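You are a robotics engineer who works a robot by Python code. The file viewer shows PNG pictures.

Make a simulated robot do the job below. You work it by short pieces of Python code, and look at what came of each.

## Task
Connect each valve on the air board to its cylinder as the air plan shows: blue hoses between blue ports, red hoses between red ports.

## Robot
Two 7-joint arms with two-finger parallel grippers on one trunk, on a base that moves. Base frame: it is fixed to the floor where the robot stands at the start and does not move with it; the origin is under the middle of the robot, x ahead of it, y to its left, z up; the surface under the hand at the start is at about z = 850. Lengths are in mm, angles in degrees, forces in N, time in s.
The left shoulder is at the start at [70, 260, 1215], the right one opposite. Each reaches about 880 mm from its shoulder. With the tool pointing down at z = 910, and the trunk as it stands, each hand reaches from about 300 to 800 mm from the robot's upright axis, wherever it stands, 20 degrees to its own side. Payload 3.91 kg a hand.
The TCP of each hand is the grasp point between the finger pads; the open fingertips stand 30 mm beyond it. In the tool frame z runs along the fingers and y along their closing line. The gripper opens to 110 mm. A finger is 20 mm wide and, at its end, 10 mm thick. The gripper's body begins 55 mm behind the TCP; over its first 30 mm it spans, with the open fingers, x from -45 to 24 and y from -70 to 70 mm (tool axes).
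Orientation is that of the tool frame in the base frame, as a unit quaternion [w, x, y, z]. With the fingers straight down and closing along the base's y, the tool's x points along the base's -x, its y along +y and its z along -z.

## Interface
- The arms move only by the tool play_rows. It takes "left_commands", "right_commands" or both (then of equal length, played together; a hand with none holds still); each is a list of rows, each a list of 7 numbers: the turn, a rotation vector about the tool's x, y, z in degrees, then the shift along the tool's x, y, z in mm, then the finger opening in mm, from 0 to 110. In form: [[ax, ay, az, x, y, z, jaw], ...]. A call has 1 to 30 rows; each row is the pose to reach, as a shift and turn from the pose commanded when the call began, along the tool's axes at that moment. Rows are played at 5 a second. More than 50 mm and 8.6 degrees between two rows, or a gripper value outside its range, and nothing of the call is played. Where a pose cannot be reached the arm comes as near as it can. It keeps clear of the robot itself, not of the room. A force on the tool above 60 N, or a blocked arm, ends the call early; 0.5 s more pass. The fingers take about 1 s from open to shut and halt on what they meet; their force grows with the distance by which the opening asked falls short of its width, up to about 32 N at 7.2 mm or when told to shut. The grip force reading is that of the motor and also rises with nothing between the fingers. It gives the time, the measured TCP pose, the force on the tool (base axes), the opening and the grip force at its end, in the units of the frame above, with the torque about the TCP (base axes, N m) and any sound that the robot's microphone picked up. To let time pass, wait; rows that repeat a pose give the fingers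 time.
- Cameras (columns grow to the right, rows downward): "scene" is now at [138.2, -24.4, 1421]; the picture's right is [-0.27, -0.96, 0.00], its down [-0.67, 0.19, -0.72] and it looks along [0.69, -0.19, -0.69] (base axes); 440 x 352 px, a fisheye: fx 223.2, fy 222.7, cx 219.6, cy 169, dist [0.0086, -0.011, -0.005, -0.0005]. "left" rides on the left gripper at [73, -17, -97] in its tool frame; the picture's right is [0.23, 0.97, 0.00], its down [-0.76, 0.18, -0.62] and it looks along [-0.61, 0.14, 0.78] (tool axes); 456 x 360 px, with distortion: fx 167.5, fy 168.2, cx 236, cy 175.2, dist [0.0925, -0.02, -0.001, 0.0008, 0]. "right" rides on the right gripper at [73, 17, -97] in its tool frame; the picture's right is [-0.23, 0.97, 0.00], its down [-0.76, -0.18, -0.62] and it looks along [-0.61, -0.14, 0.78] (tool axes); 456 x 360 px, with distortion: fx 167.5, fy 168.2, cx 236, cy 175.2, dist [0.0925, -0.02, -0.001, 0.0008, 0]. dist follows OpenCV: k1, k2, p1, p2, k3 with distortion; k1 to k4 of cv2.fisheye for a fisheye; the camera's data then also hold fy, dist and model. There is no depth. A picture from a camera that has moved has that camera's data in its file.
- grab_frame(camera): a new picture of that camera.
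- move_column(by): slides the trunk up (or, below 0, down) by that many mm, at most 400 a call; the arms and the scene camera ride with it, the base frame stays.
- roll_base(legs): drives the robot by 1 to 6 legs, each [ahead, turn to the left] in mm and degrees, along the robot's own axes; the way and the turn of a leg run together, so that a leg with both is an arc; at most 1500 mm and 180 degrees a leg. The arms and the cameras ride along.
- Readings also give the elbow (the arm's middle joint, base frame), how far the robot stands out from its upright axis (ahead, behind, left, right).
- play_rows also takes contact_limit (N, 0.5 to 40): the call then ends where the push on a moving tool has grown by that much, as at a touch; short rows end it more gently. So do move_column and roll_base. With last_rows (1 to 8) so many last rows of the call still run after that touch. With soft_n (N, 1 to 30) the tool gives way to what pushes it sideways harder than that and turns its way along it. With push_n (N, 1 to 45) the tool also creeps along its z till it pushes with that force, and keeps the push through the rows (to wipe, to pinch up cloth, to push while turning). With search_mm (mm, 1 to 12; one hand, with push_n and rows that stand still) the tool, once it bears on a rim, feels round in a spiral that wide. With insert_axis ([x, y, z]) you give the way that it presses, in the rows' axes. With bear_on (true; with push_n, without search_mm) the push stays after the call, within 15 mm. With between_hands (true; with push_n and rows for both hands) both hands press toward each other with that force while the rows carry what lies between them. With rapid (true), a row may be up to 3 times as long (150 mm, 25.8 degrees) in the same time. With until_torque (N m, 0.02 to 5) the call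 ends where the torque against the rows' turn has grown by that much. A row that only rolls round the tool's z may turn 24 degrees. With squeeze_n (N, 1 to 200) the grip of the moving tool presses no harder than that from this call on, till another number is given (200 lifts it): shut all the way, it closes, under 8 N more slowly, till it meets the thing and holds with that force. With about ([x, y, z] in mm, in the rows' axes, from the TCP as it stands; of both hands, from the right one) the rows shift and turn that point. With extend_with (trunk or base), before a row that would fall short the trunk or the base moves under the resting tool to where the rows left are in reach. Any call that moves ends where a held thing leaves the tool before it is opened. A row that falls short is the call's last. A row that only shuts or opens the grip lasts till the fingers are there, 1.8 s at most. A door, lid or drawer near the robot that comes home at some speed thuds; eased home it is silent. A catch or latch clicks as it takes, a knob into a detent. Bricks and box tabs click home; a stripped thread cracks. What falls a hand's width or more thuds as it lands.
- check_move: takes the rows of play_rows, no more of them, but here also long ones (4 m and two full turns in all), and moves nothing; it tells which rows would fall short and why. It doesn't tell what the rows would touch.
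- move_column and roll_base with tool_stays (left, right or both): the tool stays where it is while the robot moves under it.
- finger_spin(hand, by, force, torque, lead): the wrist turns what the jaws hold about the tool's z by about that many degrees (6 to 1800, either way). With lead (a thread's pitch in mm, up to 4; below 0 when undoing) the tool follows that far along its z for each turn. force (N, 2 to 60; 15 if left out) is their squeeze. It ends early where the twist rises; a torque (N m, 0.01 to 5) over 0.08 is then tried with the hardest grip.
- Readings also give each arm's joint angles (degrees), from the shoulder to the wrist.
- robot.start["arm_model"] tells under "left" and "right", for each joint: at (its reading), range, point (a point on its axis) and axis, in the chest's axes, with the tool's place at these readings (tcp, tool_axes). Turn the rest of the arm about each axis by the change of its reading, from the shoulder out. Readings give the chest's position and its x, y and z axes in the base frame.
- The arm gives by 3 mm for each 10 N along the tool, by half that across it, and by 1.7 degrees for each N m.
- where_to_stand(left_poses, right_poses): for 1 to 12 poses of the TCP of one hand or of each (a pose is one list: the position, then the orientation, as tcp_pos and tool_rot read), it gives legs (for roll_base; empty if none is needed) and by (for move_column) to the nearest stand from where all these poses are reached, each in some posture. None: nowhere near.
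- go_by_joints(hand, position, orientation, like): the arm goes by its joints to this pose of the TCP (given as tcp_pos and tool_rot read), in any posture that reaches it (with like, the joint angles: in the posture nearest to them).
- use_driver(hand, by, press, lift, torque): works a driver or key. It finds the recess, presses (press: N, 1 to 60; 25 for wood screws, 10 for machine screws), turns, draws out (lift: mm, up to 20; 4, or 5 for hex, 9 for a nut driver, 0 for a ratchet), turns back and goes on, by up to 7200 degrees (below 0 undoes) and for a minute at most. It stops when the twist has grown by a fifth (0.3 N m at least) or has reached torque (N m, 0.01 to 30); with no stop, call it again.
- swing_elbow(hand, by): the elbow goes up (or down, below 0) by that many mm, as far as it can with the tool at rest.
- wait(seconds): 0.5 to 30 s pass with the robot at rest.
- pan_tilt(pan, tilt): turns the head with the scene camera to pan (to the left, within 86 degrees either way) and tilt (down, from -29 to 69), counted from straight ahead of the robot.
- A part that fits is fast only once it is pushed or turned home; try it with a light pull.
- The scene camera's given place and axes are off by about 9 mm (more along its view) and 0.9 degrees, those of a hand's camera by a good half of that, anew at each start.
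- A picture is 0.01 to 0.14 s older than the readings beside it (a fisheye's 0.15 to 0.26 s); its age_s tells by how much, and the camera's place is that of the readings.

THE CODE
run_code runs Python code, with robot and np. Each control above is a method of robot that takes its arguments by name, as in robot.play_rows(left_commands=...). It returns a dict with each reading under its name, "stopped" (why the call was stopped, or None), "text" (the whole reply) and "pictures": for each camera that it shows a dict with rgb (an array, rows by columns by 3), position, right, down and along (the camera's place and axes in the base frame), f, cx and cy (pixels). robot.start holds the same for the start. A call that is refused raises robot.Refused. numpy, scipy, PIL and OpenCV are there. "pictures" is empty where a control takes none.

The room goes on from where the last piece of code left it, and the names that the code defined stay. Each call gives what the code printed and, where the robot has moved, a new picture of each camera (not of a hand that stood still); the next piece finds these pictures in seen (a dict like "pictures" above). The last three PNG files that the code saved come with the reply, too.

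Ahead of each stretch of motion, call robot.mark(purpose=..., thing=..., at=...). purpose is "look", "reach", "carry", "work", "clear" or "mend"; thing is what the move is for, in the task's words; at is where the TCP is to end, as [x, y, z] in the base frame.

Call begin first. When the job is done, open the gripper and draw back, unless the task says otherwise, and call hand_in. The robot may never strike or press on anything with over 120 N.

Request:
begin()

```text
The code runs in /workdir/runs/start0.
time_s: 0.0
left_tcp_pos: [407.3, 466.8, 1184.9]
left_tool_rot: [0.0, 0.0, 1.0, 0.0]
left_wrist_force: [-0.3, -0.5, 0.2]
left_wrist_torque: [0.02, 0.03, 0.0]
left_gripper_width: 110.0
left_grasp_force: 0.1
left_joint angles: [-15.1, 132.1, 23.2, 111.3, -75.5, 38.2, 130.8]
left_elbow: [166.4, 534.0, 1459.7]
right_tcp_pos: [491.1, -397.9, 1178.0]
right_tool_rot: [0.0, -0.001, 1.0, 0.001]
right_wrist_force: [-0.4, 0.8, -0.1]
right_wrist_torque: [0.03, 0.01, 0.03]
right_gripper_width: 109.8
right_grasp_force: 0.0
right_joint angles: [-27.6, 146.7, 24.8, 102.0, -60.0, 42.8, 140.9]
right_elbow: [244.8, -455.5, 1487.7]
trunk travel left (down, up): [-725.0, 215.0]
robot x, y, heading: [1.7, -1.6, 0.1]
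stands out: [545.0, 284.0, 616.0, 538.0]
chest position: [1.8, -0.5, 1215.1]
chest axes: [[1.0, 0.0, -0.0001], [0.0, 1.0, 0.0], [0.0001, 0.0, 1.0]]
head pan, tilt: [-15.5, 44.0]
at 0 s; pictures: scene, right, left
```

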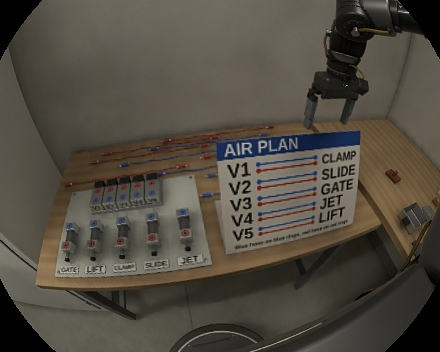

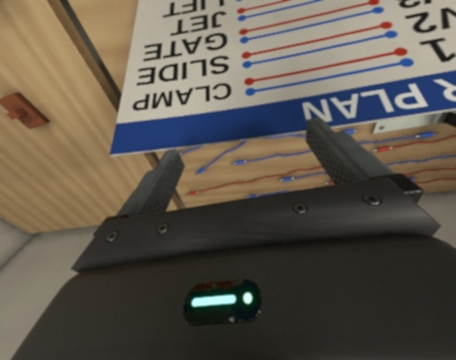

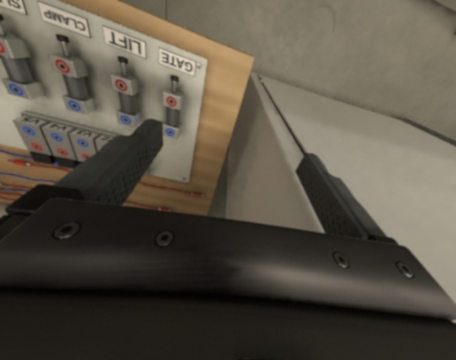

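```python
import cv2, os
from PIL import Image
print(robot.start.keys())
P=robot.start['pictures']
for k,v in P.items():
    print(k,{a:(b if a!='rgb' else b.shape) for a,b in v.items()})
print(robot.start['arm_model'])
def save(im,name,box=None,s=3):
    if box is not None:
        im=im[box[1]:box[3],box[0]:box[2]]
    Image.fromarray(cv2.resize(im,None,fx=s,fy=s,interpolation=cv2.INTER_CUBIC)).save(name)
save(P['scene']['rgb'],'a.png',(40,110,280,300),5)
save(P['scene']['rgb'],'b.png',(200,110,400,270),5)
save(P['left']['rgb'],'c.png',(0,0,300,260),4)
```

```text
dict_keys(['stopped', 'text', 'time_s', 'left_tcp_pos', 'left_tool_rot', 'left_wrist_force', 'left_wrist_torque', 'left_gripper_width', 'left_grasp_force', 'left_joint angles', 'left_elbow', 'right_tcp_pos', 'right_tool_rot', 'right_wrist_force', 'right_wrist_torque', 'right_gripper_width', 'right_grasp_force', 'right_joint angles', 'right_elbow', 'trunk travel left (down, up)', 'robot x, y, heading', 'stands out', 'chest position', 'chest axes', 'head pan, tilt', 'pictures', 'arm_model'])
scene {'position': array([ 138.2,  -24.4, 1421. ]), 'right': array([-2.675e-01, -9.635e-01,  1.000e-04]), 'down': array([-0.6688,  0.1856, -0.7198]), 'along': array([ 0.6936, -0.1926, -0.6941]), 'f': 223.2, 'cx': 219.6, 'cy': 169.0, 'fy': 222.7, 'dist': array([ 0.0086, -0.011 , -0.005 , -0.0005]), 'model': 'fisheye', 'age_s': 0.215, 'rgb': (352, 440, 3)}
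right {'position': array([ 418.3, -381.9, 1274.1]), 'right': array([0.2272, 0.9739, 0.0015]), 'down': array([ 0.7612, -0.1785,  0.6235]), 'along': array([ 0.6075, -0.1405, -0.7818]), 'f': 167.5, 'cx': 236.0, 'cy': 175.2, 'fy': 168.2, 'dist': array([ 0.0925, -0.02  , -0.001 ,  0.0008,  0.    ]), 'model': 'radial', 'age_s': 0.033, 'rgb': (360, 456, 3)}
left {'position': array([ 334. ,  449.9, 1282. ]), 'right': array([-2.260e-01,  9.741e-01, -2.000e-04]), 'down': array([0.7631, 0.1772, 0.6214]), 'along': array([ 0.6054,  0.1402, -0.7835]), 'f': 167.5, 'cx': 236.0, 'cy': 175.2, 'fy': 168.2, 'dist': array([ 0.0925, -0.02  , -0.001 ,  0.0008,  0.    ]), 'model': 'radial', 'age_s': 0.038, 'rgb': (360, 456, 3)}
{'left': {'at': [-15.06, 132.14, 23.17, 111.34, -75.55, 38.25, 130.83], 'range': [[-66.0, 170.0], [-23.0, 147.0], [-147.0, 147.0], [2.0, 144.0], [-84.0, 84.0], [-115.0, 115.0], [-172.0, 172.0]], 'point': [[69.8, 187.7, 0.1], [69.8, 260.1, 0.1], [89.6, 344.3, 73.6], [165.6, 532.5, 246.6], [375.1, 431.3, 220.4], [406.5, 467.6, 159.5], [406.5, 467.6, 104.5]], 'axis': [[0.0, -1.0, 0.0], [0.9657, 0.0, -0.2597], [-0.1742, -0.7415, -0.6479], [0.2029, 0.6168, -0.7605], [-0.513, -0.5946, -0.6191], [-0.757, 0.6534, -0.0002], [-0.0002, 0.0001, 1.0]], 'slides': [False, False, False, False, False, False, False], 'tcp': [406.5, 467.6, -30.5], 'tool_axes': [[-1.0, -0.0006, -0.0002], [-0.0006, 1.0, -0.0001], [0.0002, -0.0001, -1.0]]}, 'right': {'at': [-27.6, 146.68, 24.83, 102.04, -60.04, 42.79, 140.85], 'range': [[-66.0, 170.0], [-23.0, 147.0], [-147.0, 147.0], [2.0, 144.0], [-84.0, 84.0], [-115.0, 115.0], [-172.0, 172.0]], 'point': [[69.8, -187.8, 0.1], [69.8, -260.2, 0.1], [113.8, -322.6, 84.1], [244.5, -457.2, 273.6], [450.2, -365.4, 209.8], [491.1, -398.6, 152.9], [491.1, -398.5, 97.9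]], 'axis': [[0.0, -1.0, 0.0], [-0.8863, 0.0, 0.4631], [0.387, -0.5494, 0.7406], [-0.1412, 0.7583, 0.6364], [0.5686, -0.4641, 0.6792], [0.6316, 0.7753, 0.0011], [0.0006, 0.001, -1.0]], 'slides': [False, False, False, False, False, False, False], 'tcp': [491.2, -398.4, -37.1], 'tool_axes': [[-1.0, 0.0003, -0.0006], [0.0003, 1.0, 0.001], [0.0006, 0.001, -1.0]]}}
at 0 s; pictures: a.png, b.png, c.png
```

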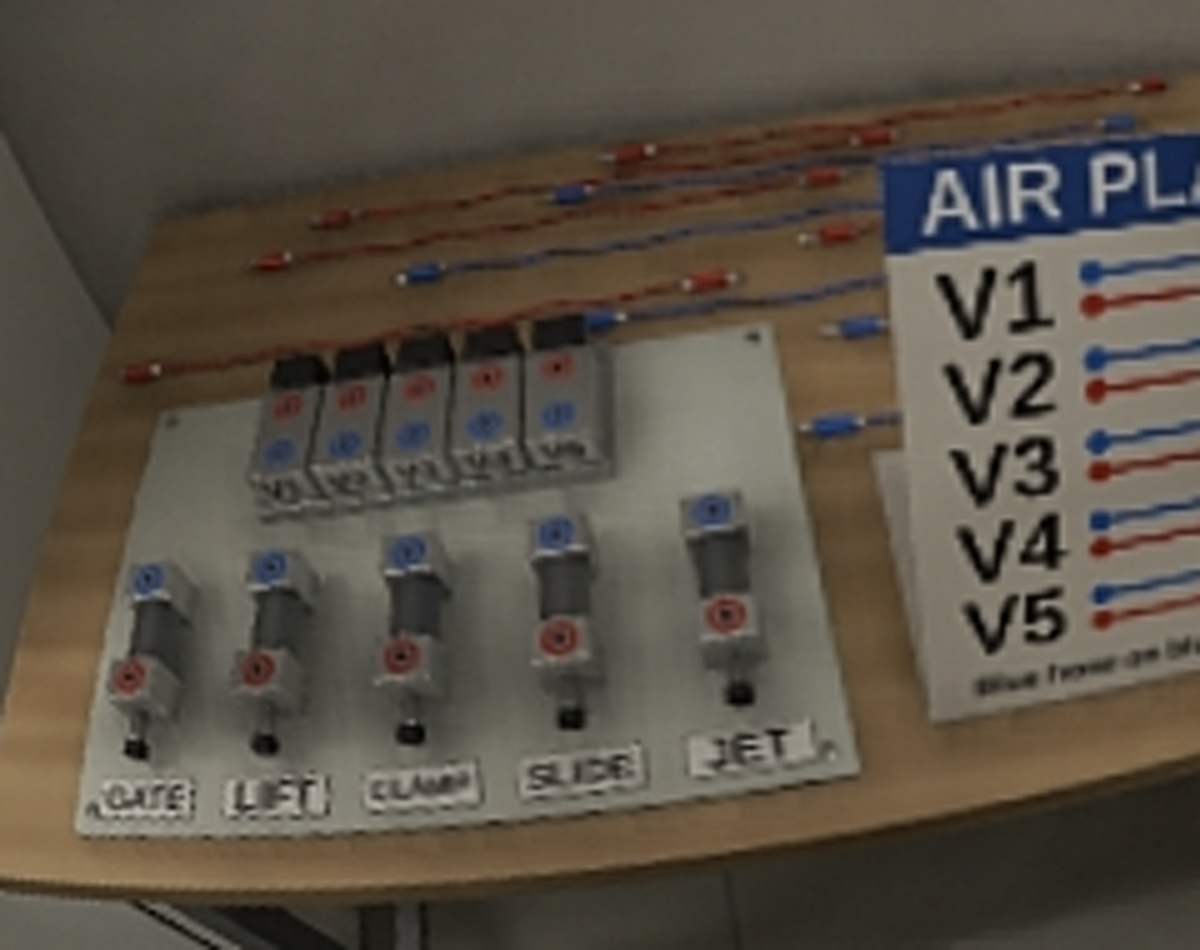

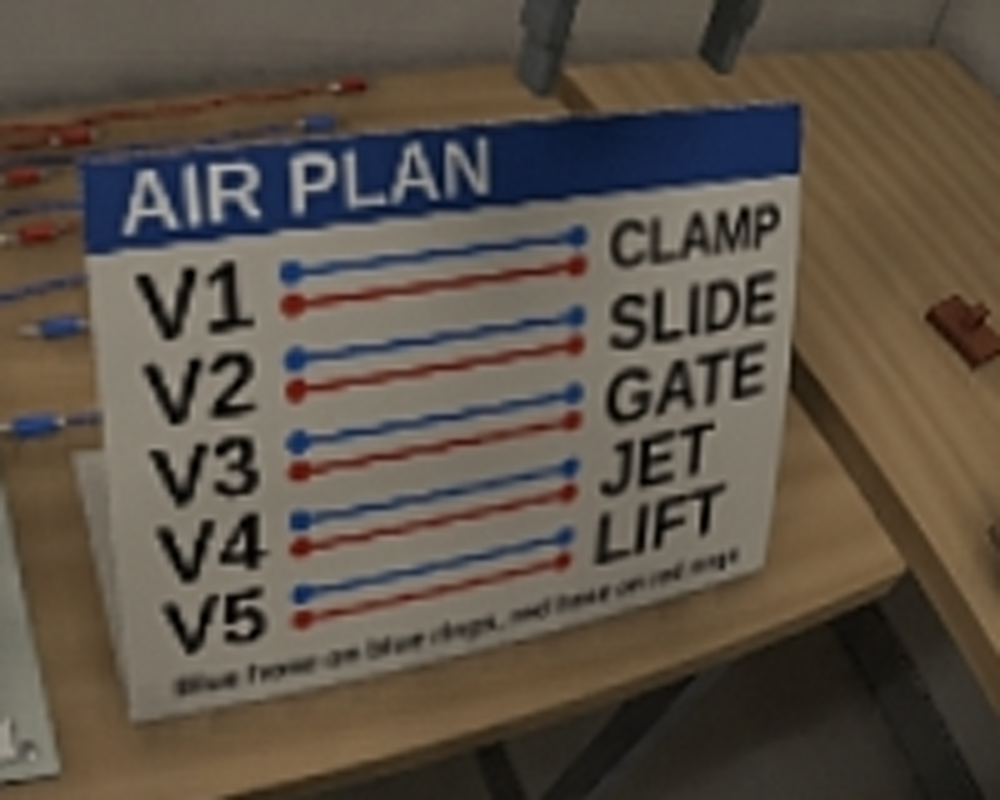

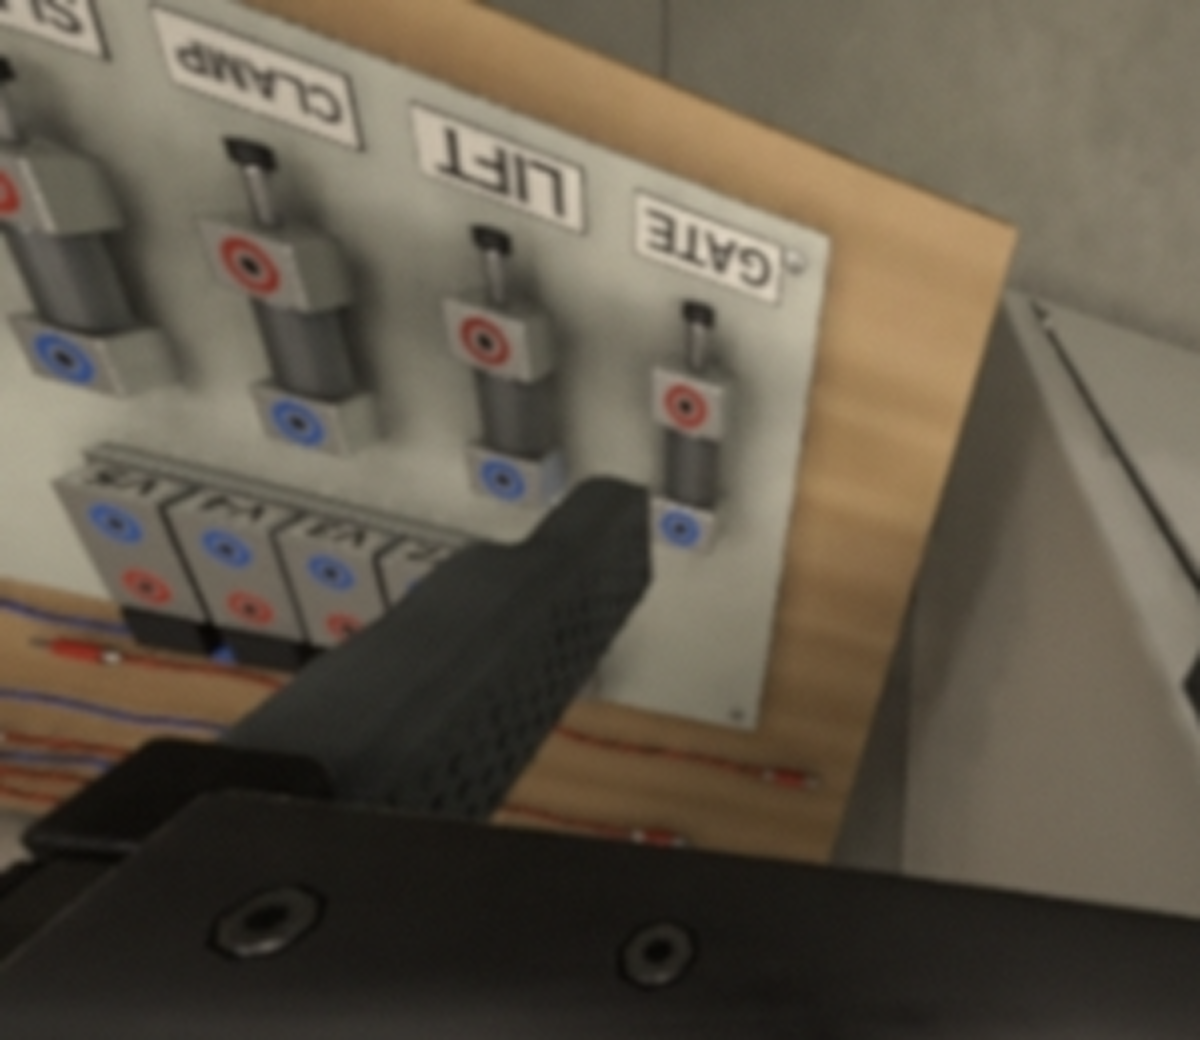

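```python
from scipy.spatial.transform import Rotation as Rot
from scipy.optimize import least_squares
def Kof(c): return np.array([[c['f'],0,c['cx']],[0,c['fy'],c['cy']],[0,0,1.]])
def Rof(c):
    M=np.array([c['right'],c['down'],c['along']],float).T
    u,s,vt=np.linalg.svd(M); return u@vt
def ray(c,uv):
    uv=np.array(uv,float).reshape(-1,1,2)
    if c['model']=='fisheye':
        n=cv2.fisheye.undistortPoints(uv,Kof(c),np.array(c['dist'],float))
    else:
        n=cv2.undistortPointsIter(uv,Kof(c),np.array(c['dist'],float),None,None,(3,100,1e-9))
    n=n.reshape(-1,2); d=np.c_[n,np.ones(len(n))]@Rof(c).T
    d/=np.linalg.norm(d,axis=1)[:,None]
    return d[0] if len(d)==1 else d
def proj(c,X):
    X=np.array(X,float).reshape(-1,3)
    Y=(X-c['position'])@Rof(c)
    if c['model']=='fisheye':
        uv,_=cv2.fisheye.projectPoints(Y.reshape(-1,1,3),np.zeros(3),np.zeros(3),Kof(c),np.array(c['dist'],float))
    else:
        uv,_=cv2.projectPoints(Y.reshape(-1,1,3),np.zeros(3),np.zeros(3),Kof(c),np.array(c['dist'],float))
    uv=uv.reshape(-1,2)
    return uv[0] if len(uv)==1 else uv
def onz(c,uv,z):
    d=np.atleast_2d(ray(c,uv)); t=(z-c['position'][2])/d[:,2]
    X=c['position']+d*t[:,None]
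    return X[0] if len(X)==1 else X
def tri(obs):
    A=np.zeros((3,3));b=np.zeros(3)
    for c,uv in obs:
        d=ray(c,uv);M=np.eye(3)-np.outer(d,d);A+=M;b+=M@c['position']
    X=np.linalg.solve(A,b)
    return X,[np.round(proj(c,X)-uv,1) for c,uv in obs]
np.set_printoptions(precision=1,suppress=True,linewidth=160)
S=P['scene'];L=P['left'];Rr=P['right']
def a2(x,y): return (40+(x+.5)/5-.5,110+(y+.5)/5-.5)
def c2(x,y): return ((x+.5)/4-.5,(y+.5)/4-.5)
pairs={'gateR':((129,677),(686,406)),'gateB':((148,578),(680,527)),'liftR':((257,668),(484,341)),'liftB':((270,566),(503,480)),'clampR':((401,656),(250,264)),'clampB':((407,551),(298,424)),'slideB':((555,532),(64,358)),
'v5B':((558,413),(115,524)),'v5R':((556,367),(147,586)),'v4B':((484,424),(226,548)),'v4R':((486,377),(249,608)),'v3B':((413,435),(331,572)),
'cornerNL':((76,833),(830,238)),'cornerFL':((163,411),(755,730)),'plug':((142,374),(790,778)),'plug2':((270,262),(660,837)),'plug3':((710,280),(78,652))}
for k,(a,b) in pairs.items():
    print(k,*tri([(S,a2(*a)),(L,c2(*b))]))
```

```text
gateR [462.1 343.3 912.4] [array([ 0., -0.]), array([ 0. , -0.1])]
gateB [529.9 338.5 913.2] [array([-0. ,  0.2]), array([-0.1,  0.3])]
liftR [456.4 253.1 913.5] [array([-0.,  0.]), array([-0. ,  0.1])]
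liftB [524.7 249.2 913.9] [array([-0. ,  0.1]), array([-0. ,  0.1])]
clampR [450.2 163.8 914.2] [array([-0. ,  0.1]), array([-0. ,  0.1])]
clampB [518.9 159.6 914.7] [array([-0. , -0.1]), array([ 0. , -0.1])]
slideB [512.1  70.7 916.2] [array([0., 0.]), array([-0.,  0.])]
v5B [593.6  61.4 923.9] [array([-0. , -0.1]), array([ 0.1, -0.2])]
v5R [631.2  60.3 924.5] [array([-0., -0.]), array([ 0. , -0.1])]
v4B [596.2 108.1 923.3] [array([-0., -0.]), array([ 0., -0.])]
v4R [634.5 106.  924.2] [array([-0., -0.]), array([ 0., -0.])]
v3B [599.5 154.6 922.1] [array([-0. , -0.1]), array([ 0. , -0.1])]
cornerNL [381.1 402.3 873.8] [array([-0. ,  0.1]), array([-0.1,  0.2])]
cornerFL [711.5 381.1 874.7] [array([0. , 0.2]), array([-0.1,  0.2])]
plug [759.9 412.7 872.9] [array([0., 0.]), array([-0.,  0.])]
plug2 [854.6 307.5 878.8] [array([0. , 0.3]), array([-0.1,  0.3])]
plug3 [730.9 -48.  882.6] [array([-0. , -0.3]), array([ 0.2, -0.4])]
at 0 s; pictures: none, as the robot has not moved
```

```python
def grab(cam,n=1):
    ims=[]
    for i in range(n):
        r=robot.grab_frame(camera=cam); c=r['pictures'][cam]; ims.append(c['rgb'].astype(np.float32))
    c=dict(c); c['rgb']=np.clip(np.mean(ims,0)+.5,0,255).astype(np.uint8); return c
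def ortho(c,z,xr,yr,s=1.0,grid=50,name=None,gain=1.0):
    xs=np.arange(xr[1],xr[0],-1/s); ys=np.arange(yr[1],yr[0],-1/s)
    X,Y=np.meshgrid(xs,ys,indexing='ij')
    pts=np.c_[X.ravel(),Y.ravel(),np.full(X.size,z)]
    uv=proj(c,pts).reshape(X.shape+(2,)).astype(np.float32)
    Yc=(pts-c['position'])@Rof(c)
    bad=(Yc[:,2]<=0.2*np.linalg.norm(Yc,axis=1)).reshape(X.shape) if c['model']=='fisheye' else (Yc[:,2]<=0.45*np.linalg.norm(Yc,axis=1)).reshape(X.shape)
    im=cv2.remap(c['rgb'],uv[...,0],uv[...,1],cv2.INTER_CUBIC); im[bad]=0
    im=np.clip(im*gain,0,255).astype(np.uint8)
    if grid:
        for x in range(int(np.ceil(xr[0]/grid)*grid),int(xr[1]),grid):
            r=int((xr[1]-x)*s); cv2.line(im,(0,r),(12,r),(255,255,0),1); cv2.putText(im,str(x),(14,r+4),0,0.4,(255,255,0),1)
        for y in range(int(np.ceil(yr[0]/grid)*grid),int(yr[1]),grid):
            q=int((yr[1]-y)*s); cv2.line(im,(q,0),(q,12),(255,255,0),1); cv2.putText(im,str(y),(q-12,24),0,0.4,(255,255,0),1)
    if name: Image.fromarray(im).save(name)
    return im
S=grab('scene',6)
print(S['position'],S['along'])
ortho(S,872,(300,1100),(-700,550),1.1,name='a.png',gain=1.4)
R0=grab('right',3)
ortho(R0,872,(300,1100),(-700,550),1.1,name='b.png',gain=1.3)
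save(R0['rgb'],'c.png',(150,100,456,220),4)
```

```text
[ 138.2  -24.4 1421. ] [ 0.7 -0.2 -0.7]
at 0 s; pictures: a.png, b.png, c.png
```

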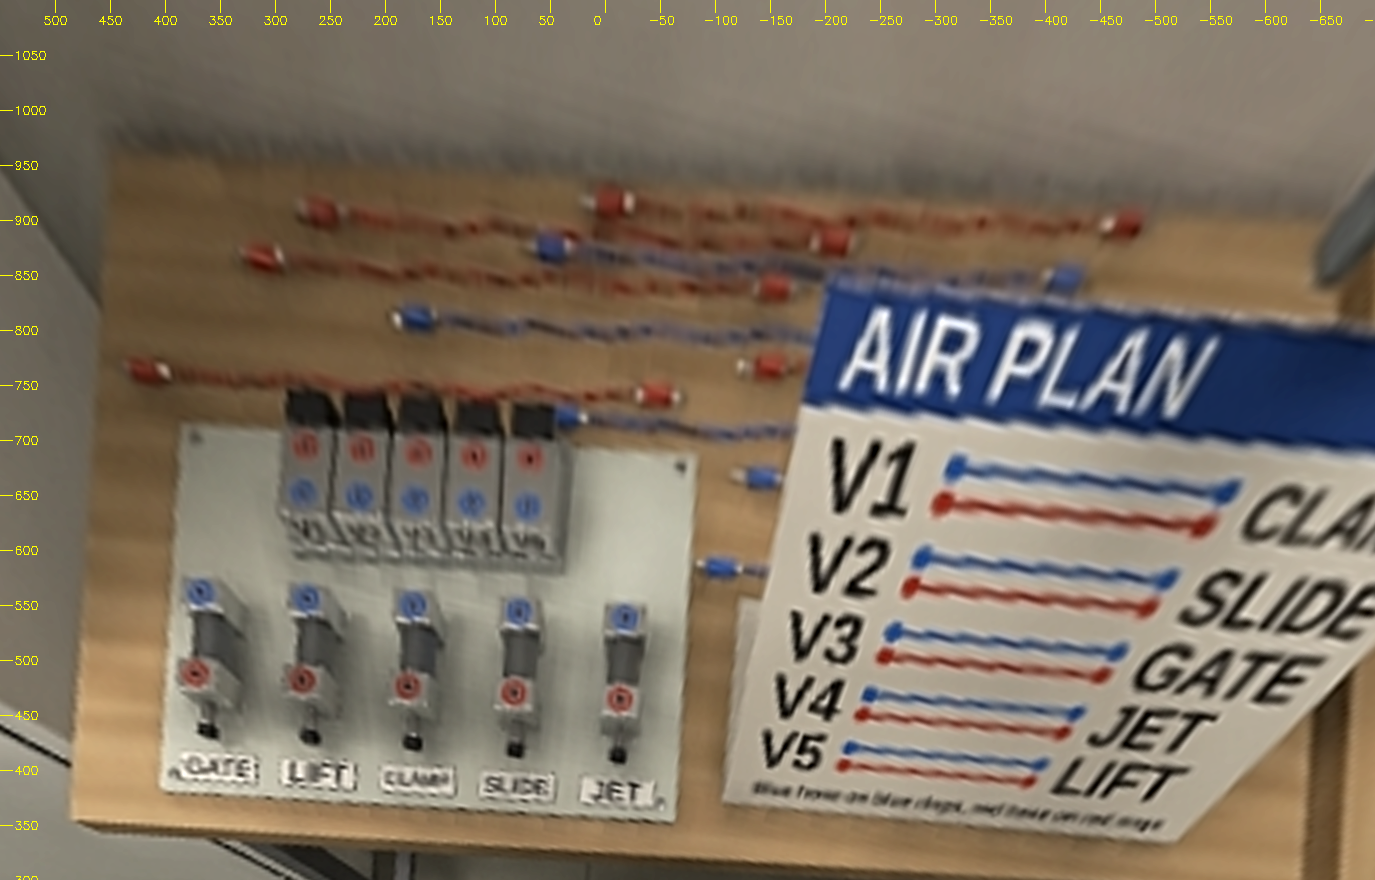

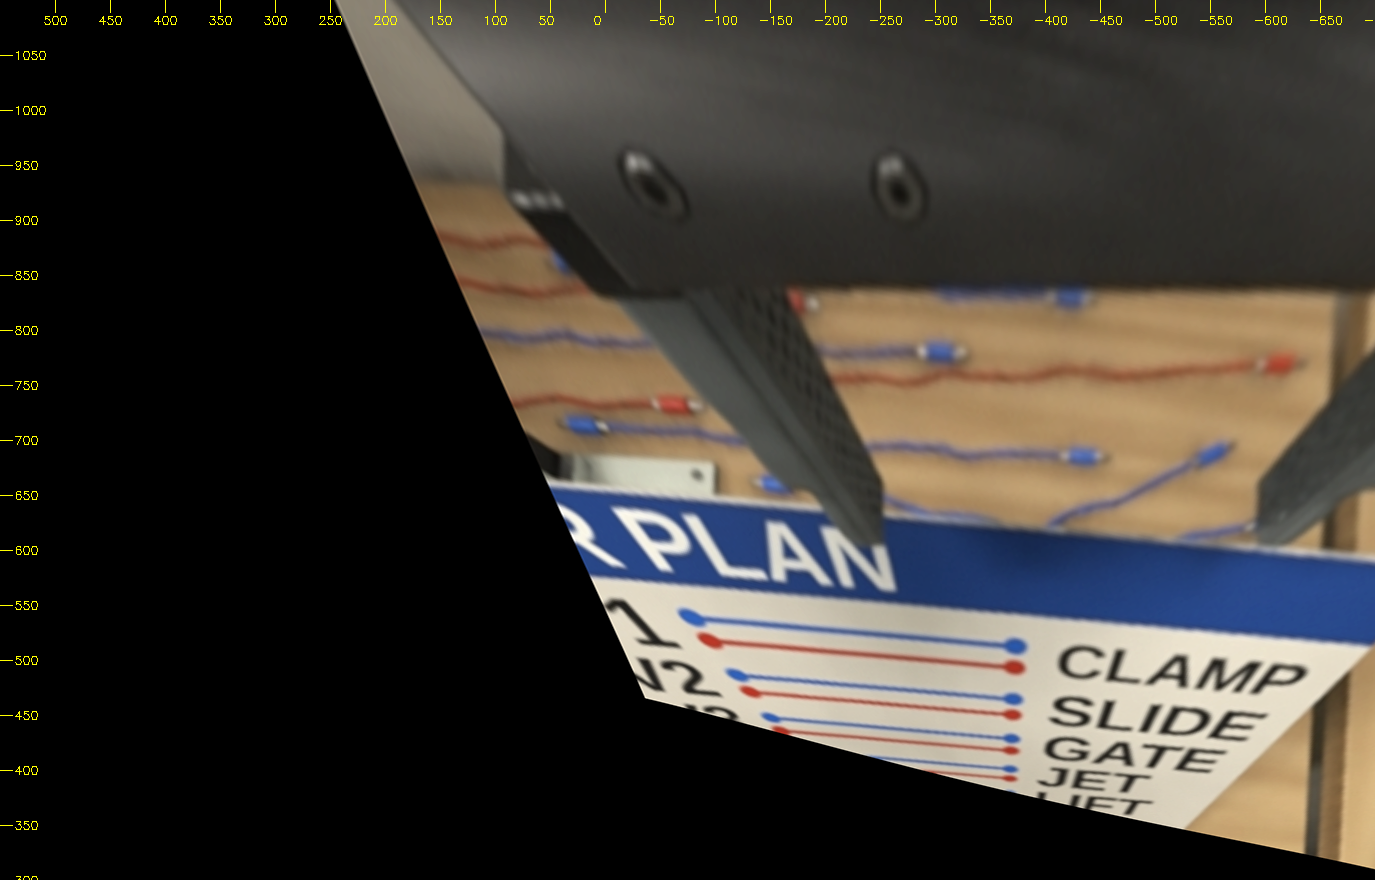

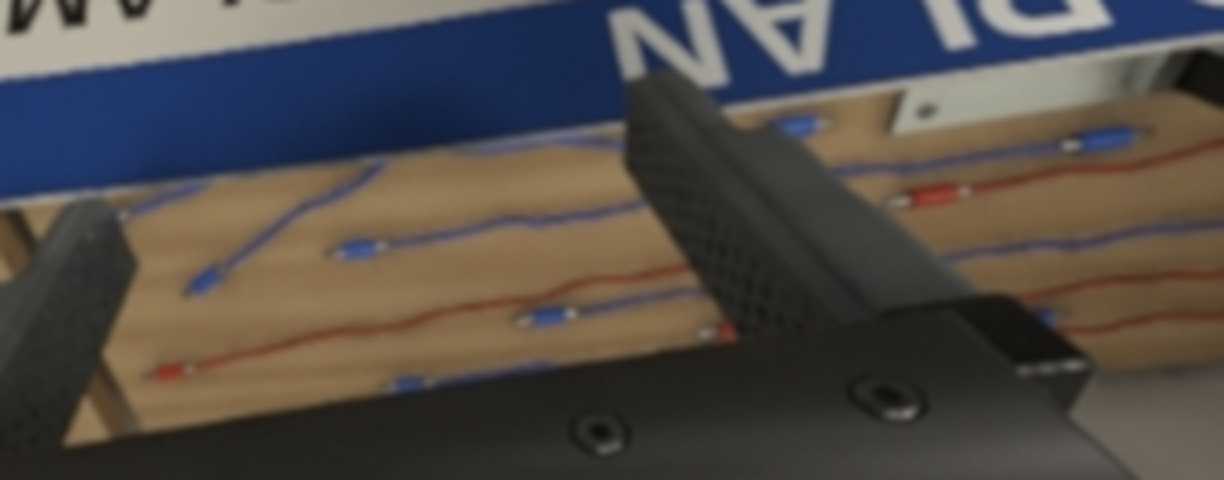

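```python
L0=grab('left',4)
def bright(im,g=1.5): return np.clip(im.astype(np.float32)*g,0,255).astype(np.uint8)
save(bright(S['rgb'],1.5),'a.png',None,3)
save(bright(L0['rgb'],1.2),'b.png',None,3)
save(bright(R0['rgb'],1.2),'c.png',None,3)
```

```text
at 0 s; pictures: a.png, b.png, c.png
```

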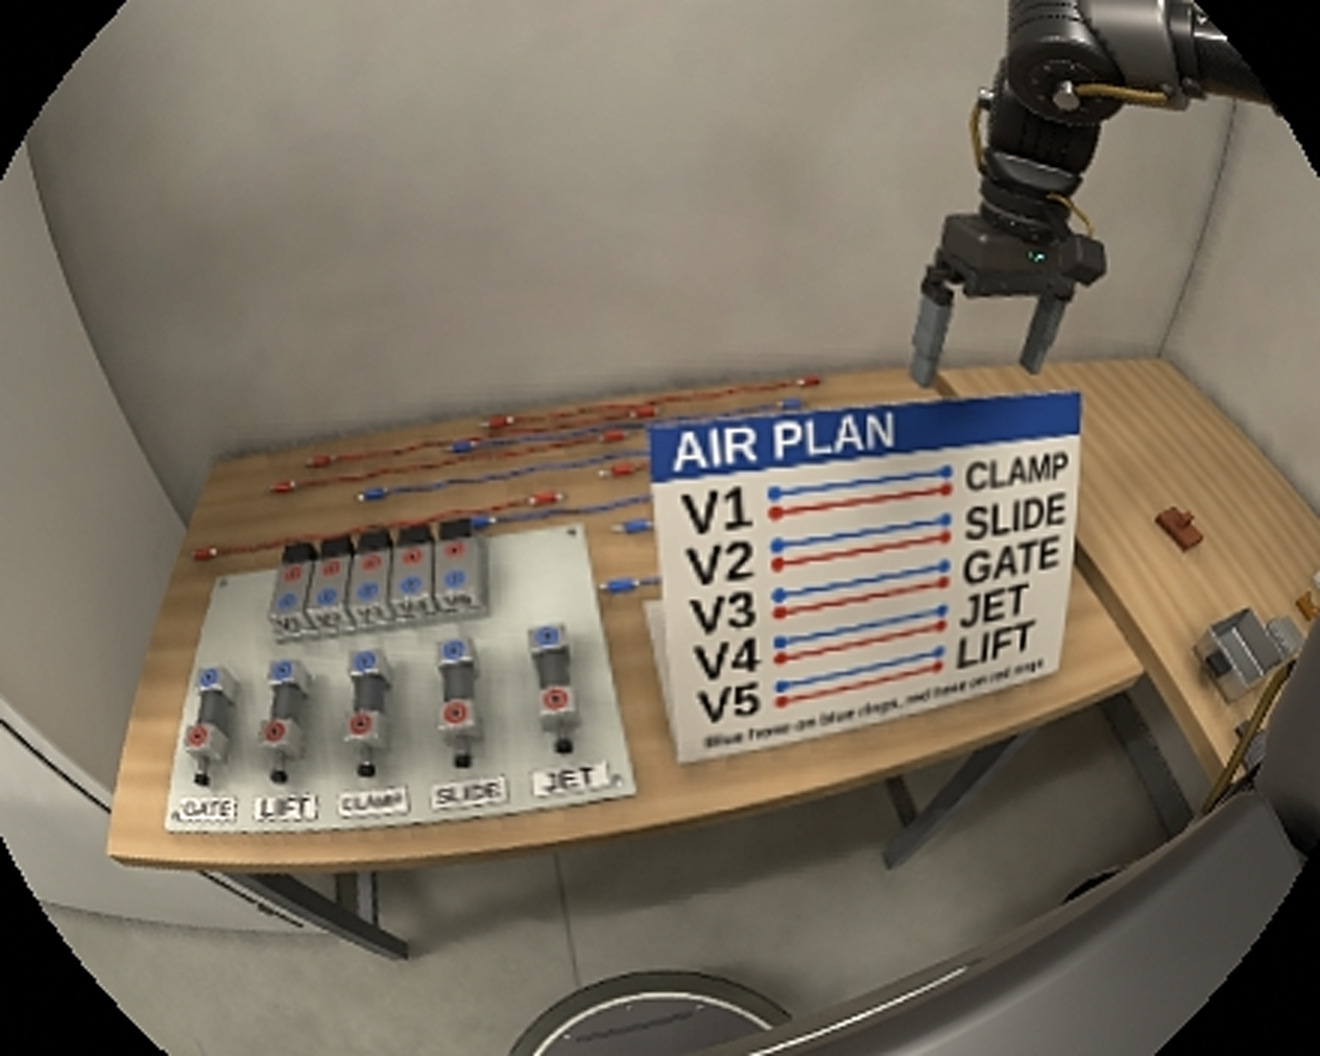

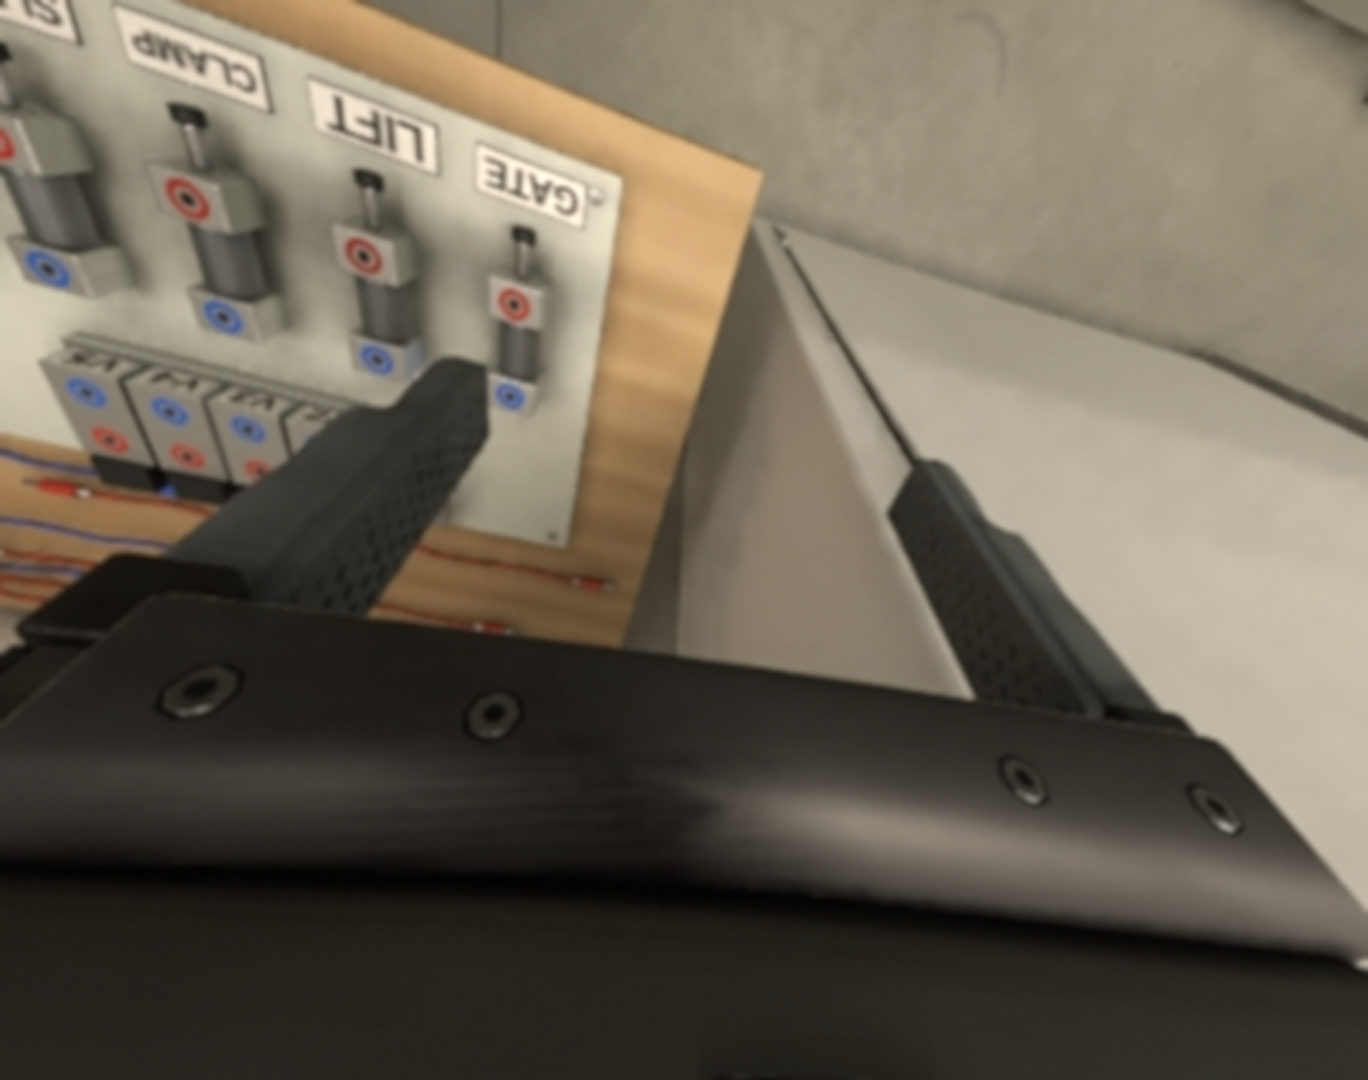

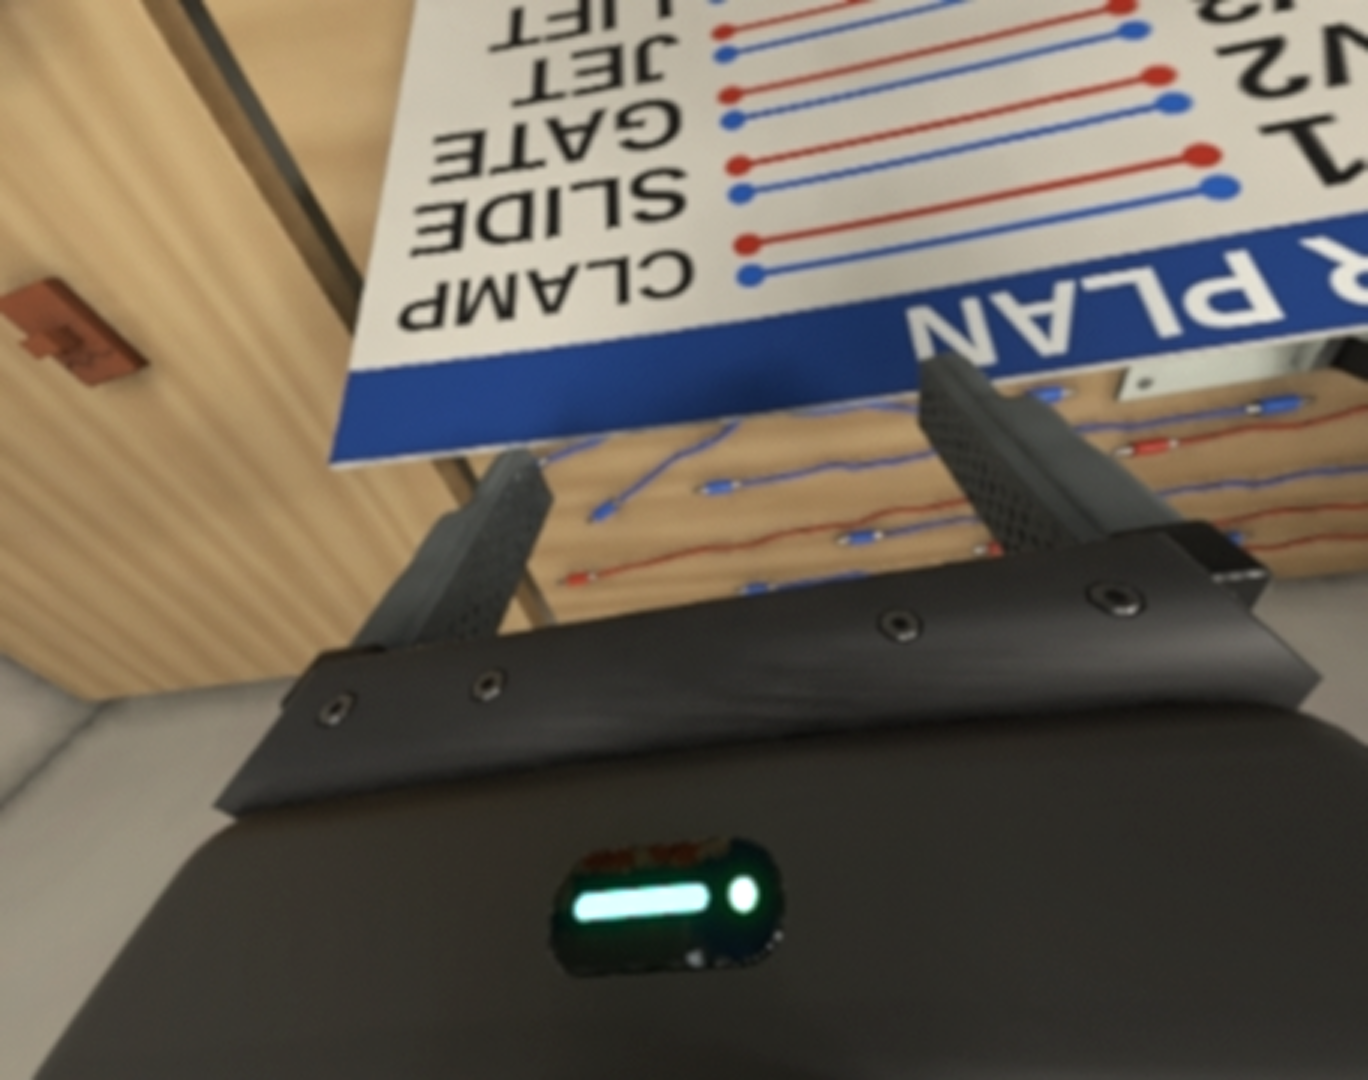

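```python
def u3(x,y): return ((x+.5)/3-.5,(y+.5)/3-.5)
print('cab corner floor L',onz(L0,u3(757,218),0), 'cab floor far', onz(L0,u3(1190,350),0), 'S', onz(S,u3(335,932),0), onz(S,u3(50,905),0))
for p in [(757,218),(830,400),(900,560),(960,690)]: print('edge ray',ray(L0,u3(*p)))
print('side/wall',onz(L0,u3(682,500),0),onz(L0,u3(680,640),0))
print('sign TR',*tri([(S,u3(1081,392)),(R0,u3(331,463))]))
print('sign band R',*tri([(S,u3(1080,435)),(R0,u3(351,371))]))
for a,b in [((776,493),(1220,187)),((946,471),(750,275)),((778,512),(1202,155)),((946,489),(747,244)),((779,546),(1174,103)),((945,519),(741,194))]:
    print(*tri([(S,u3(*a)),(R0,u3(*b))]))
print('board corner FR',*tri([(S,u3(582,524)),(R0,u3(1119,399))]))
print('R1 right',*tri([(S,u3(544,498)),(R0,u3(1150,447)),(L0,u3(58,489))]))
print('B2 right',*tri([(S,u3(791,404)),(R0,u3(755,589))]))
print('B4 left',*tri([(S,u3(634,526)),(R0,u3(1050,395))]))
print('room corner',*tri([(S,u3(1160,359)),(R0,u3(103,701))]))
print('table NL',*tri([(S,u3(108,853)),(L0,u3(762,174))]))
print('base front',onz(S,u3(660,972),250),onz(S,u3(660,972),100))
print('legs',onz(S,u3(405,958),0),onz(S,u3(888,868),0))
```

```text
cab corner floor L [481.6 589.3   0. ] cab floor far [ 534.4 1689.1    0. ] S [486.7 596.7   0. ] [ 534.5 1529.6    0. ]
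edge ray [ 0.1  0.1 -1. ]
edge ray [ 0.3  0.3 -0.9]
edge ray [ 0.5  0.5 -0.7]
edge ray [ 0.6  0.6 -0.5]
side/wall [1240.8  573.3    0. ] [1904.1  696.4    0. ]
sign TR [ 477.2 -524.1 1127.9] [array([-0.7, -0. ]), array([-2.8, -0.6])]
sign band R [ 461.1 -528.4 1088.2] [array([-0.6, -0. ]), array([-2.2, -0.7])]
[ 485.1 -218.8 1061.5] [array([0.8, 1.1]), array([1.9, 2.7])]
[ 469.3 -375.9 1065.4] [array([0.8, 0.5]), array([1.5, 1.7])]
[ 476.9 -218.7 1048.5] [array([0.8, 1. ]), array([1.6, 2.4])]
[ 461.6 -375.1 1051.6] [array([0.6, 0.4]), array([1.3, 1.4])]
[ 463.  -216.8 1024. ] [array([0.7, 0.8]), array([1.2, 1.9])]
[ 448.6 -373.9 1027.5] [array([0.6, 0.4]), array([1.2, 1.3])]
board corner FR [692.1 -85.3 858.6] [array([0.6, 1.2]), array([1.1, 1.6])]
R1 right [738.1 -53.9 872.6] [array([2.2, 0.1]), array([3.4, 1.2]), array([ 2.8, -0.8])]
B2 right [ 849.2 -423.6  861.6] [array([0.6, 1.2]), array([0.8, 1.5])]
B4 left [ 670.6 -142.9  862.3] [array([0.5, 0.9]), array([0.8, 1.2])]
room corner [  843.  -1306.7   865.1] [array([-1.5,  1. ]), array([-5.,  2.])]
table NL [359.1 491.3 864.1] [array([-0.1,  0.2]), array([-0.2,  0.4])]
base front [262.5 -59.3 250. ] [278.4 -63.8 100. ]
legs [413.9 441.3   0. ] [ 349.2 -592.7    0. ]
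at 0 s; pictures: none, as the robot has not moved
```

```python
AM=robot.start['arm_model']
def rodr(a,t):
    K=np.array([[0,-a[2],a[1]],[a[2],0,-a[0]],[-a[1],a[0],0]]); return np.eye(3)+np.sin(t)*K+(1-np.cos(t))*K@K
class Arm:
    def __init__(s,h):
        m=AM[h]; s.h=h; s.q0=np.array(m['at']); s.rg=np.array(m['range']); s.p=np.array(m['point']); s.a=np.array(m['axis']); s.a/=np.linalg.norm(s.a,axis=1)[:,None]
        s.t=np.array(m['tcp']); u,_,vt=np.linalg.svd(np.array(m['tool_axes']).T); s.R=u@vt
    def fk(s,q):
        R=np.eye(3);t=np.zeros(3);ps=[];ax=[]
        for i in range(7):
            ps.append(R@s.p[i]+t);ax.append(R@s.a[i])
            Ri=rodr(s.a[i],np.radians(q[i]-s.q0[i])); t=R@(s.p[i]-Ri@s.p[i])+t; R=R@Ri
        return R@s.t+t,R@s.R,np.array(ps),np.array(ax)
    def ik(s,p,R,q,it=60,marg=3):
        q=np.array(q,float)
        lo=s.rg[:,0]+marg;hi=s.rg[:,1]-marg
        for k in range(it):
            t,Rc,ps,ax=s.fk(q)
            e=np.r_[(p-t)/200,Rot.from_matrix(R@Rc.T).as_rotvec()]
            if np.linalg.norm(e)<1e-3: return q,True
            J=np.r_[np.cross(ax,t-ps).T/200,ax.T]
            w=np.ones(7)
            for _ in range(2):
                Jw=J*w; dq=w*(Jw.T@np.linalg.solve(Jw@Jw.T+1e-3*np.eye(6),e))
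                blk=((q<=lo+1e-6)&(dq<0))|((q>=hi-1e-6)&(dq>0))
                if not blk.any(): break
                w[blk]=0
            dq=np.degrees(dq); m=np.abs(dq).max()
            if m>20: dq*=20/m
            q=np.clip(q+dq,lo,hi)
        return q,False
ARM={h:Arm(h) for h in ('left','right')}
Z=np.array([0,0,1.])
def hd(az): return np.array([np.cos(np.radians(az)),np.sin(np.radians(az)),0])
def Rpick(az,th):
    t=hd(az);th=np.radians(th); z=np.sin(th)*t-np.cos(th)*Z; x=np.cos(th)*t+np.sin(th)*Z
    return np.c_[x,np.cross(z,x),z]
def Rins(az,al):
    a=hd(az);al=np.radians(al); z=np.sin(al)*a-np.cos(al)*Z; x=-(np.cos(al)*a+np.sin(al)*Z)
    return np.c_[x,np.cross(z,x),z]
# obstacles as point clouds
def quad(a,b,c,n=14,m=14):
    a,b,c=map(np.array,(a,b,c)); return np.array([a+(b-a)*u+(c-a)*v for u in np.linspace(0,1,n) for v in np.linspace(0,1,m)])
SIGN=quad((375,-110,860),(345,-530,860),(508,-118,1128),30,20)
from scipy.spatial import cKDTree
SK=cKDTree(SIGN)
def clear_pts(X):
    X=np.atleast_2d(X)
    ds=SK.query(X)[0]
    dx=np.maximum(482-X[:,0],0); dy=np.maximum((590-0.06*np.maximum(X[:,0]-482,0))-X[:,1],0); dc=np.hypot(dx,dy)
    dw=950+0.061*X[:,1]-X[:,0]
    return ds,dc,dw
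def arm_clear(h,q,ch):
    t,R,ps,ax=ARM[h].fk(q); ps=ps+ch; t=t+ch
    pts=[];rad=[]
    for a,b,r in ((ps[1],ps[3],65),(ps[3],ps[4],58),(ps[4],ps[5],52),(ps[5],t-R[:,2]*100,45)):
        for u in np.linspace(0,1,7): pts.append(a+(b-a)*u);rad.append(r)
    for y in (-50,50): pts.append(t+R@np.array([-10,y,-80]));rad.append(35)
    pts.append(t+R@np.array([73,-17 if h=='left' else 17,-97]));rad.append(28)
    rad=np.array(rad); ds,dc,dw=clear_pts(np.array(pts))
    return np.array([(ds-rad).min(),(dc-rad).min(),(dw-rad).min()]),ps[3]
rng=np.random.default_rng(0)
def sols(h,p,R,ch,n=14):
    A=ARM[h];out=[]
    for k in range(n):
        q=A.q0 if k==0 else rng.uniform(A.rg[:,0]*.7+A.rg[:,1]*.3*0,A.rg[:,1]*.9)
        q,ok=A.ik(np.array(p)-ch,R,q,40)
        if ok:
            c,e=arm_clear(h,q,ch); out.append((q,c,e,np.minimum(q-A.rg[:,0],A.rg[:,1]-q).min()))
    return out
GT=np.array([-5,0,25.])
def show(nm,h,G,R,ch,n=14):
    o=sols(h,np.array(G)-R@GT,R,np.array(ch,float),n)
    if not o: print(nm,h,'none');return
    o.sort(key=lambda r:-min(min(r[1][:2])/2,r[3],25))
    q,c,e,m=o[0]; print(nm,h,len(o),'q',q.round(),'clr',c.round(),'elb',e.round(),'m',round(m))
import time
t0=time.time()
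for ch in ([130,0,1215],[130,0,1350]):
    print('chest',ch)
    for nm,G,az in (('B5L',(588,-103,867),87),('B4L',(670,-143,867),87),('B3L',(725,28,867),87),('R1L',(765,418,867),87),('R2L',(870,315,867),87),('R4L',(922,-5,867),87),('trail',(700,-250,867),-93),('trail2',(760,-80,867),-93)):
        for h in ('left','right'): show(nm,h,G,Rpick(az,48),ch)
print(time.time()-t0)
print(robot.check_move(left_commands=[[0,0,0,-100,-200,100,40]]))
```

```text
chest [130, 0, 1215]
B5L left none
B5L right 3 q [  99.   35. -143.  114.    3.    5. -109.] clr [  4. 697. 270.] elb [ 519. -464. 1241.] m 4
B4L left none
B4L right 4 q [  97.   37. -137.   97.   -2.   22. -110.] clr [ 26. 732. 185.] elb [ 516. -470. 1230.] m 10
B3L left none
B3L right 7 q [  94.   12. -137.   80.    4.   19.  -92.] clr [ 27. 558. 141.] elb [ 575. -315. 1219.] m 10
R1L left 1 q [ 60. -19.  41.  53.  81.  -1. 160.] clr [210. 166. 125.] elb [ 526.  154. 1052.] m 3
R1L right none
R2L left none
R2L right none
R4L left none
R4L right none
trail left 3 q [  82.  -15. -116.   48.  -19.   26. -101.] clr [129. 342. 150.] elb [ 552.  134. 1151.] m 8
trail right none
trail2 left 7 q [  72.    2.  -75.   44.  -59.   17. -146.] clr [262. 274. 101.] elb [ 562.  246. 1104.] m 25
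trail2 right none
chest [130, 0, 1350]
B5L left none
B5L right 2 q [  38.   38.  -62.   93.  -50.   -1. -146.] clr [-48. 697. 270.] elb [ 405. -470. 1110.] m 26
B4L left none
B4L right 5 q [  79.   30. -138.   79.    7.   24. -115.] clr [ 40. 732. 186.] elb [ 527. -431. 1261.] m 9
B3L left none
B3L right 4 q [  66.   12. -105.   57.  -24.   22. -127.] clr [ 13. 558. 141.] elb [ 541. -307. 1191.] m 35
R1L left 8 q [ 57.  14. -58.  30. -57. -81. -14.] clr [373. 166. 125.] elb [ 523.  324. 1162.] m 27
R1L right none
R2L left none
R2L right none
R4L left none
R4L right none
trail left none
trail right none
trail2 left 4 q [  66.   -9. -119.   20.  -17.   47. -122.] clr [223. 324. 101.] elb [ 531.  177. 1185.] m 14
trail2 right none
13.590700387954712
{'stopped': None, 'text': 'every row is in reach', 'every row is in reach': '', 'pictures': {}}
at 0 s; pictures: scene
```

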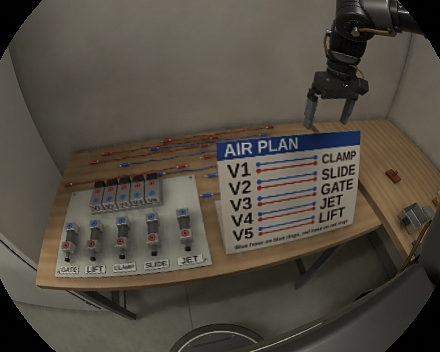

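```python
def quat(R):
    q=Rot.from_matrix(R).as_quat(); return [float(q[3]),float(q[0]),float(q[1]),float(q[2])]
def Rq(q): return Rot.from_quat([q[1],q[2],q[3],q[0]]).as_matrix()
def pose(p,R): return [float(v) for v in p]+quat(R)
for p in [(750,1056),(900,1000),(1050,930),(1200,830),(1250,795),(660,972),(510,1050),(790,1030)]:
    print(p,onz(S,u3(*p),1300),onz(S,u3(*p),860),onz(S,u3(*p),250))
for x in (850,900,950,1000,1050,1100,1200):
    r=robot.where_to_stand(left_poses=[pose((x,260,900),Rpick(180,0))],right_poses=[pose((x,-260,900),Rpick(180,0))]); print(x,r['text'])
r=robot.where_to_stand(left_poses=[pose((890,-207,885),Rpick(-93,48))]); print(r)
r=robot.where_to_stand(right_poses=[pose((922,-5,885),Rpick(87,48))]); print(r)
```

```text
(750, 1056) [ 131.7  -37.8 1300. ] [108.2 -86.4 860. ] [  75.6 -153.8  250. ]
(900, 1000) [ 131.6  -65.  1300. ] [ 107.4 -212.8  860. ] [  74.  -417.6  250. ]
(1050, 930) [ 129.9  -97.8 1300. ] [  99.8 -364.6  860. ] [  58.  -734.5  250. ]
(1200, 830) [ 128.4 -145.4 1300. ] [  92.6 -585.4  860. ] [   43.1 -1195.4   250. ]
(1250, 795) [ 126.3 -167.1 1300. ] [  83.1 -686.   860. ] [   23.3 -1405.4   250. ]
(660, 972) [ 151.  -28. 1300.] [197.7 -41.1 860. ] [262.5 -59.3 250. ]
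(510, 1050) [ 142.3   -0.1 1300. ] [157.3  88.1 860. ] [178.1 210.5 250. ]
(790, 1030) [ 134.   -45.5 1300. ] [ 118.7 -122.   860. ] [  97.5 -228.2  250. ]
850 legs: [[300.0, 0.0]]
by: 0.0
900 legs: [[300.0, 0.0]]
by: 0.0
950 legs: [[300.0, 0.0]]
by: 0.0
1000 legs: None
by: None
1050 legs: None
by: None
1100 legs: None
by: None
1200 legs: None
by: None
{'stopped': None, 'text': 'legs: [[0.0, -14.0], [309.2, 0.0], [0.0, -1.0]]\nby: 0.0', 'legs': [[0.0, -14.0], [309.2, 0.0], [0.0, -1.0]], 'by': 0.0, 'pictures': {}}
{'stopped': None, 'text': 'legs: [[0.0, 14.0], [309.2, 0.0], [0.0, 1.0]]\nby: 0.0', 'legs': [[0.0, 14.0], [309.2, 0.0], [0.0, 1.0]], 'by': 0.0, 'pictures': {}}
at 0 s; pictures: scene
```

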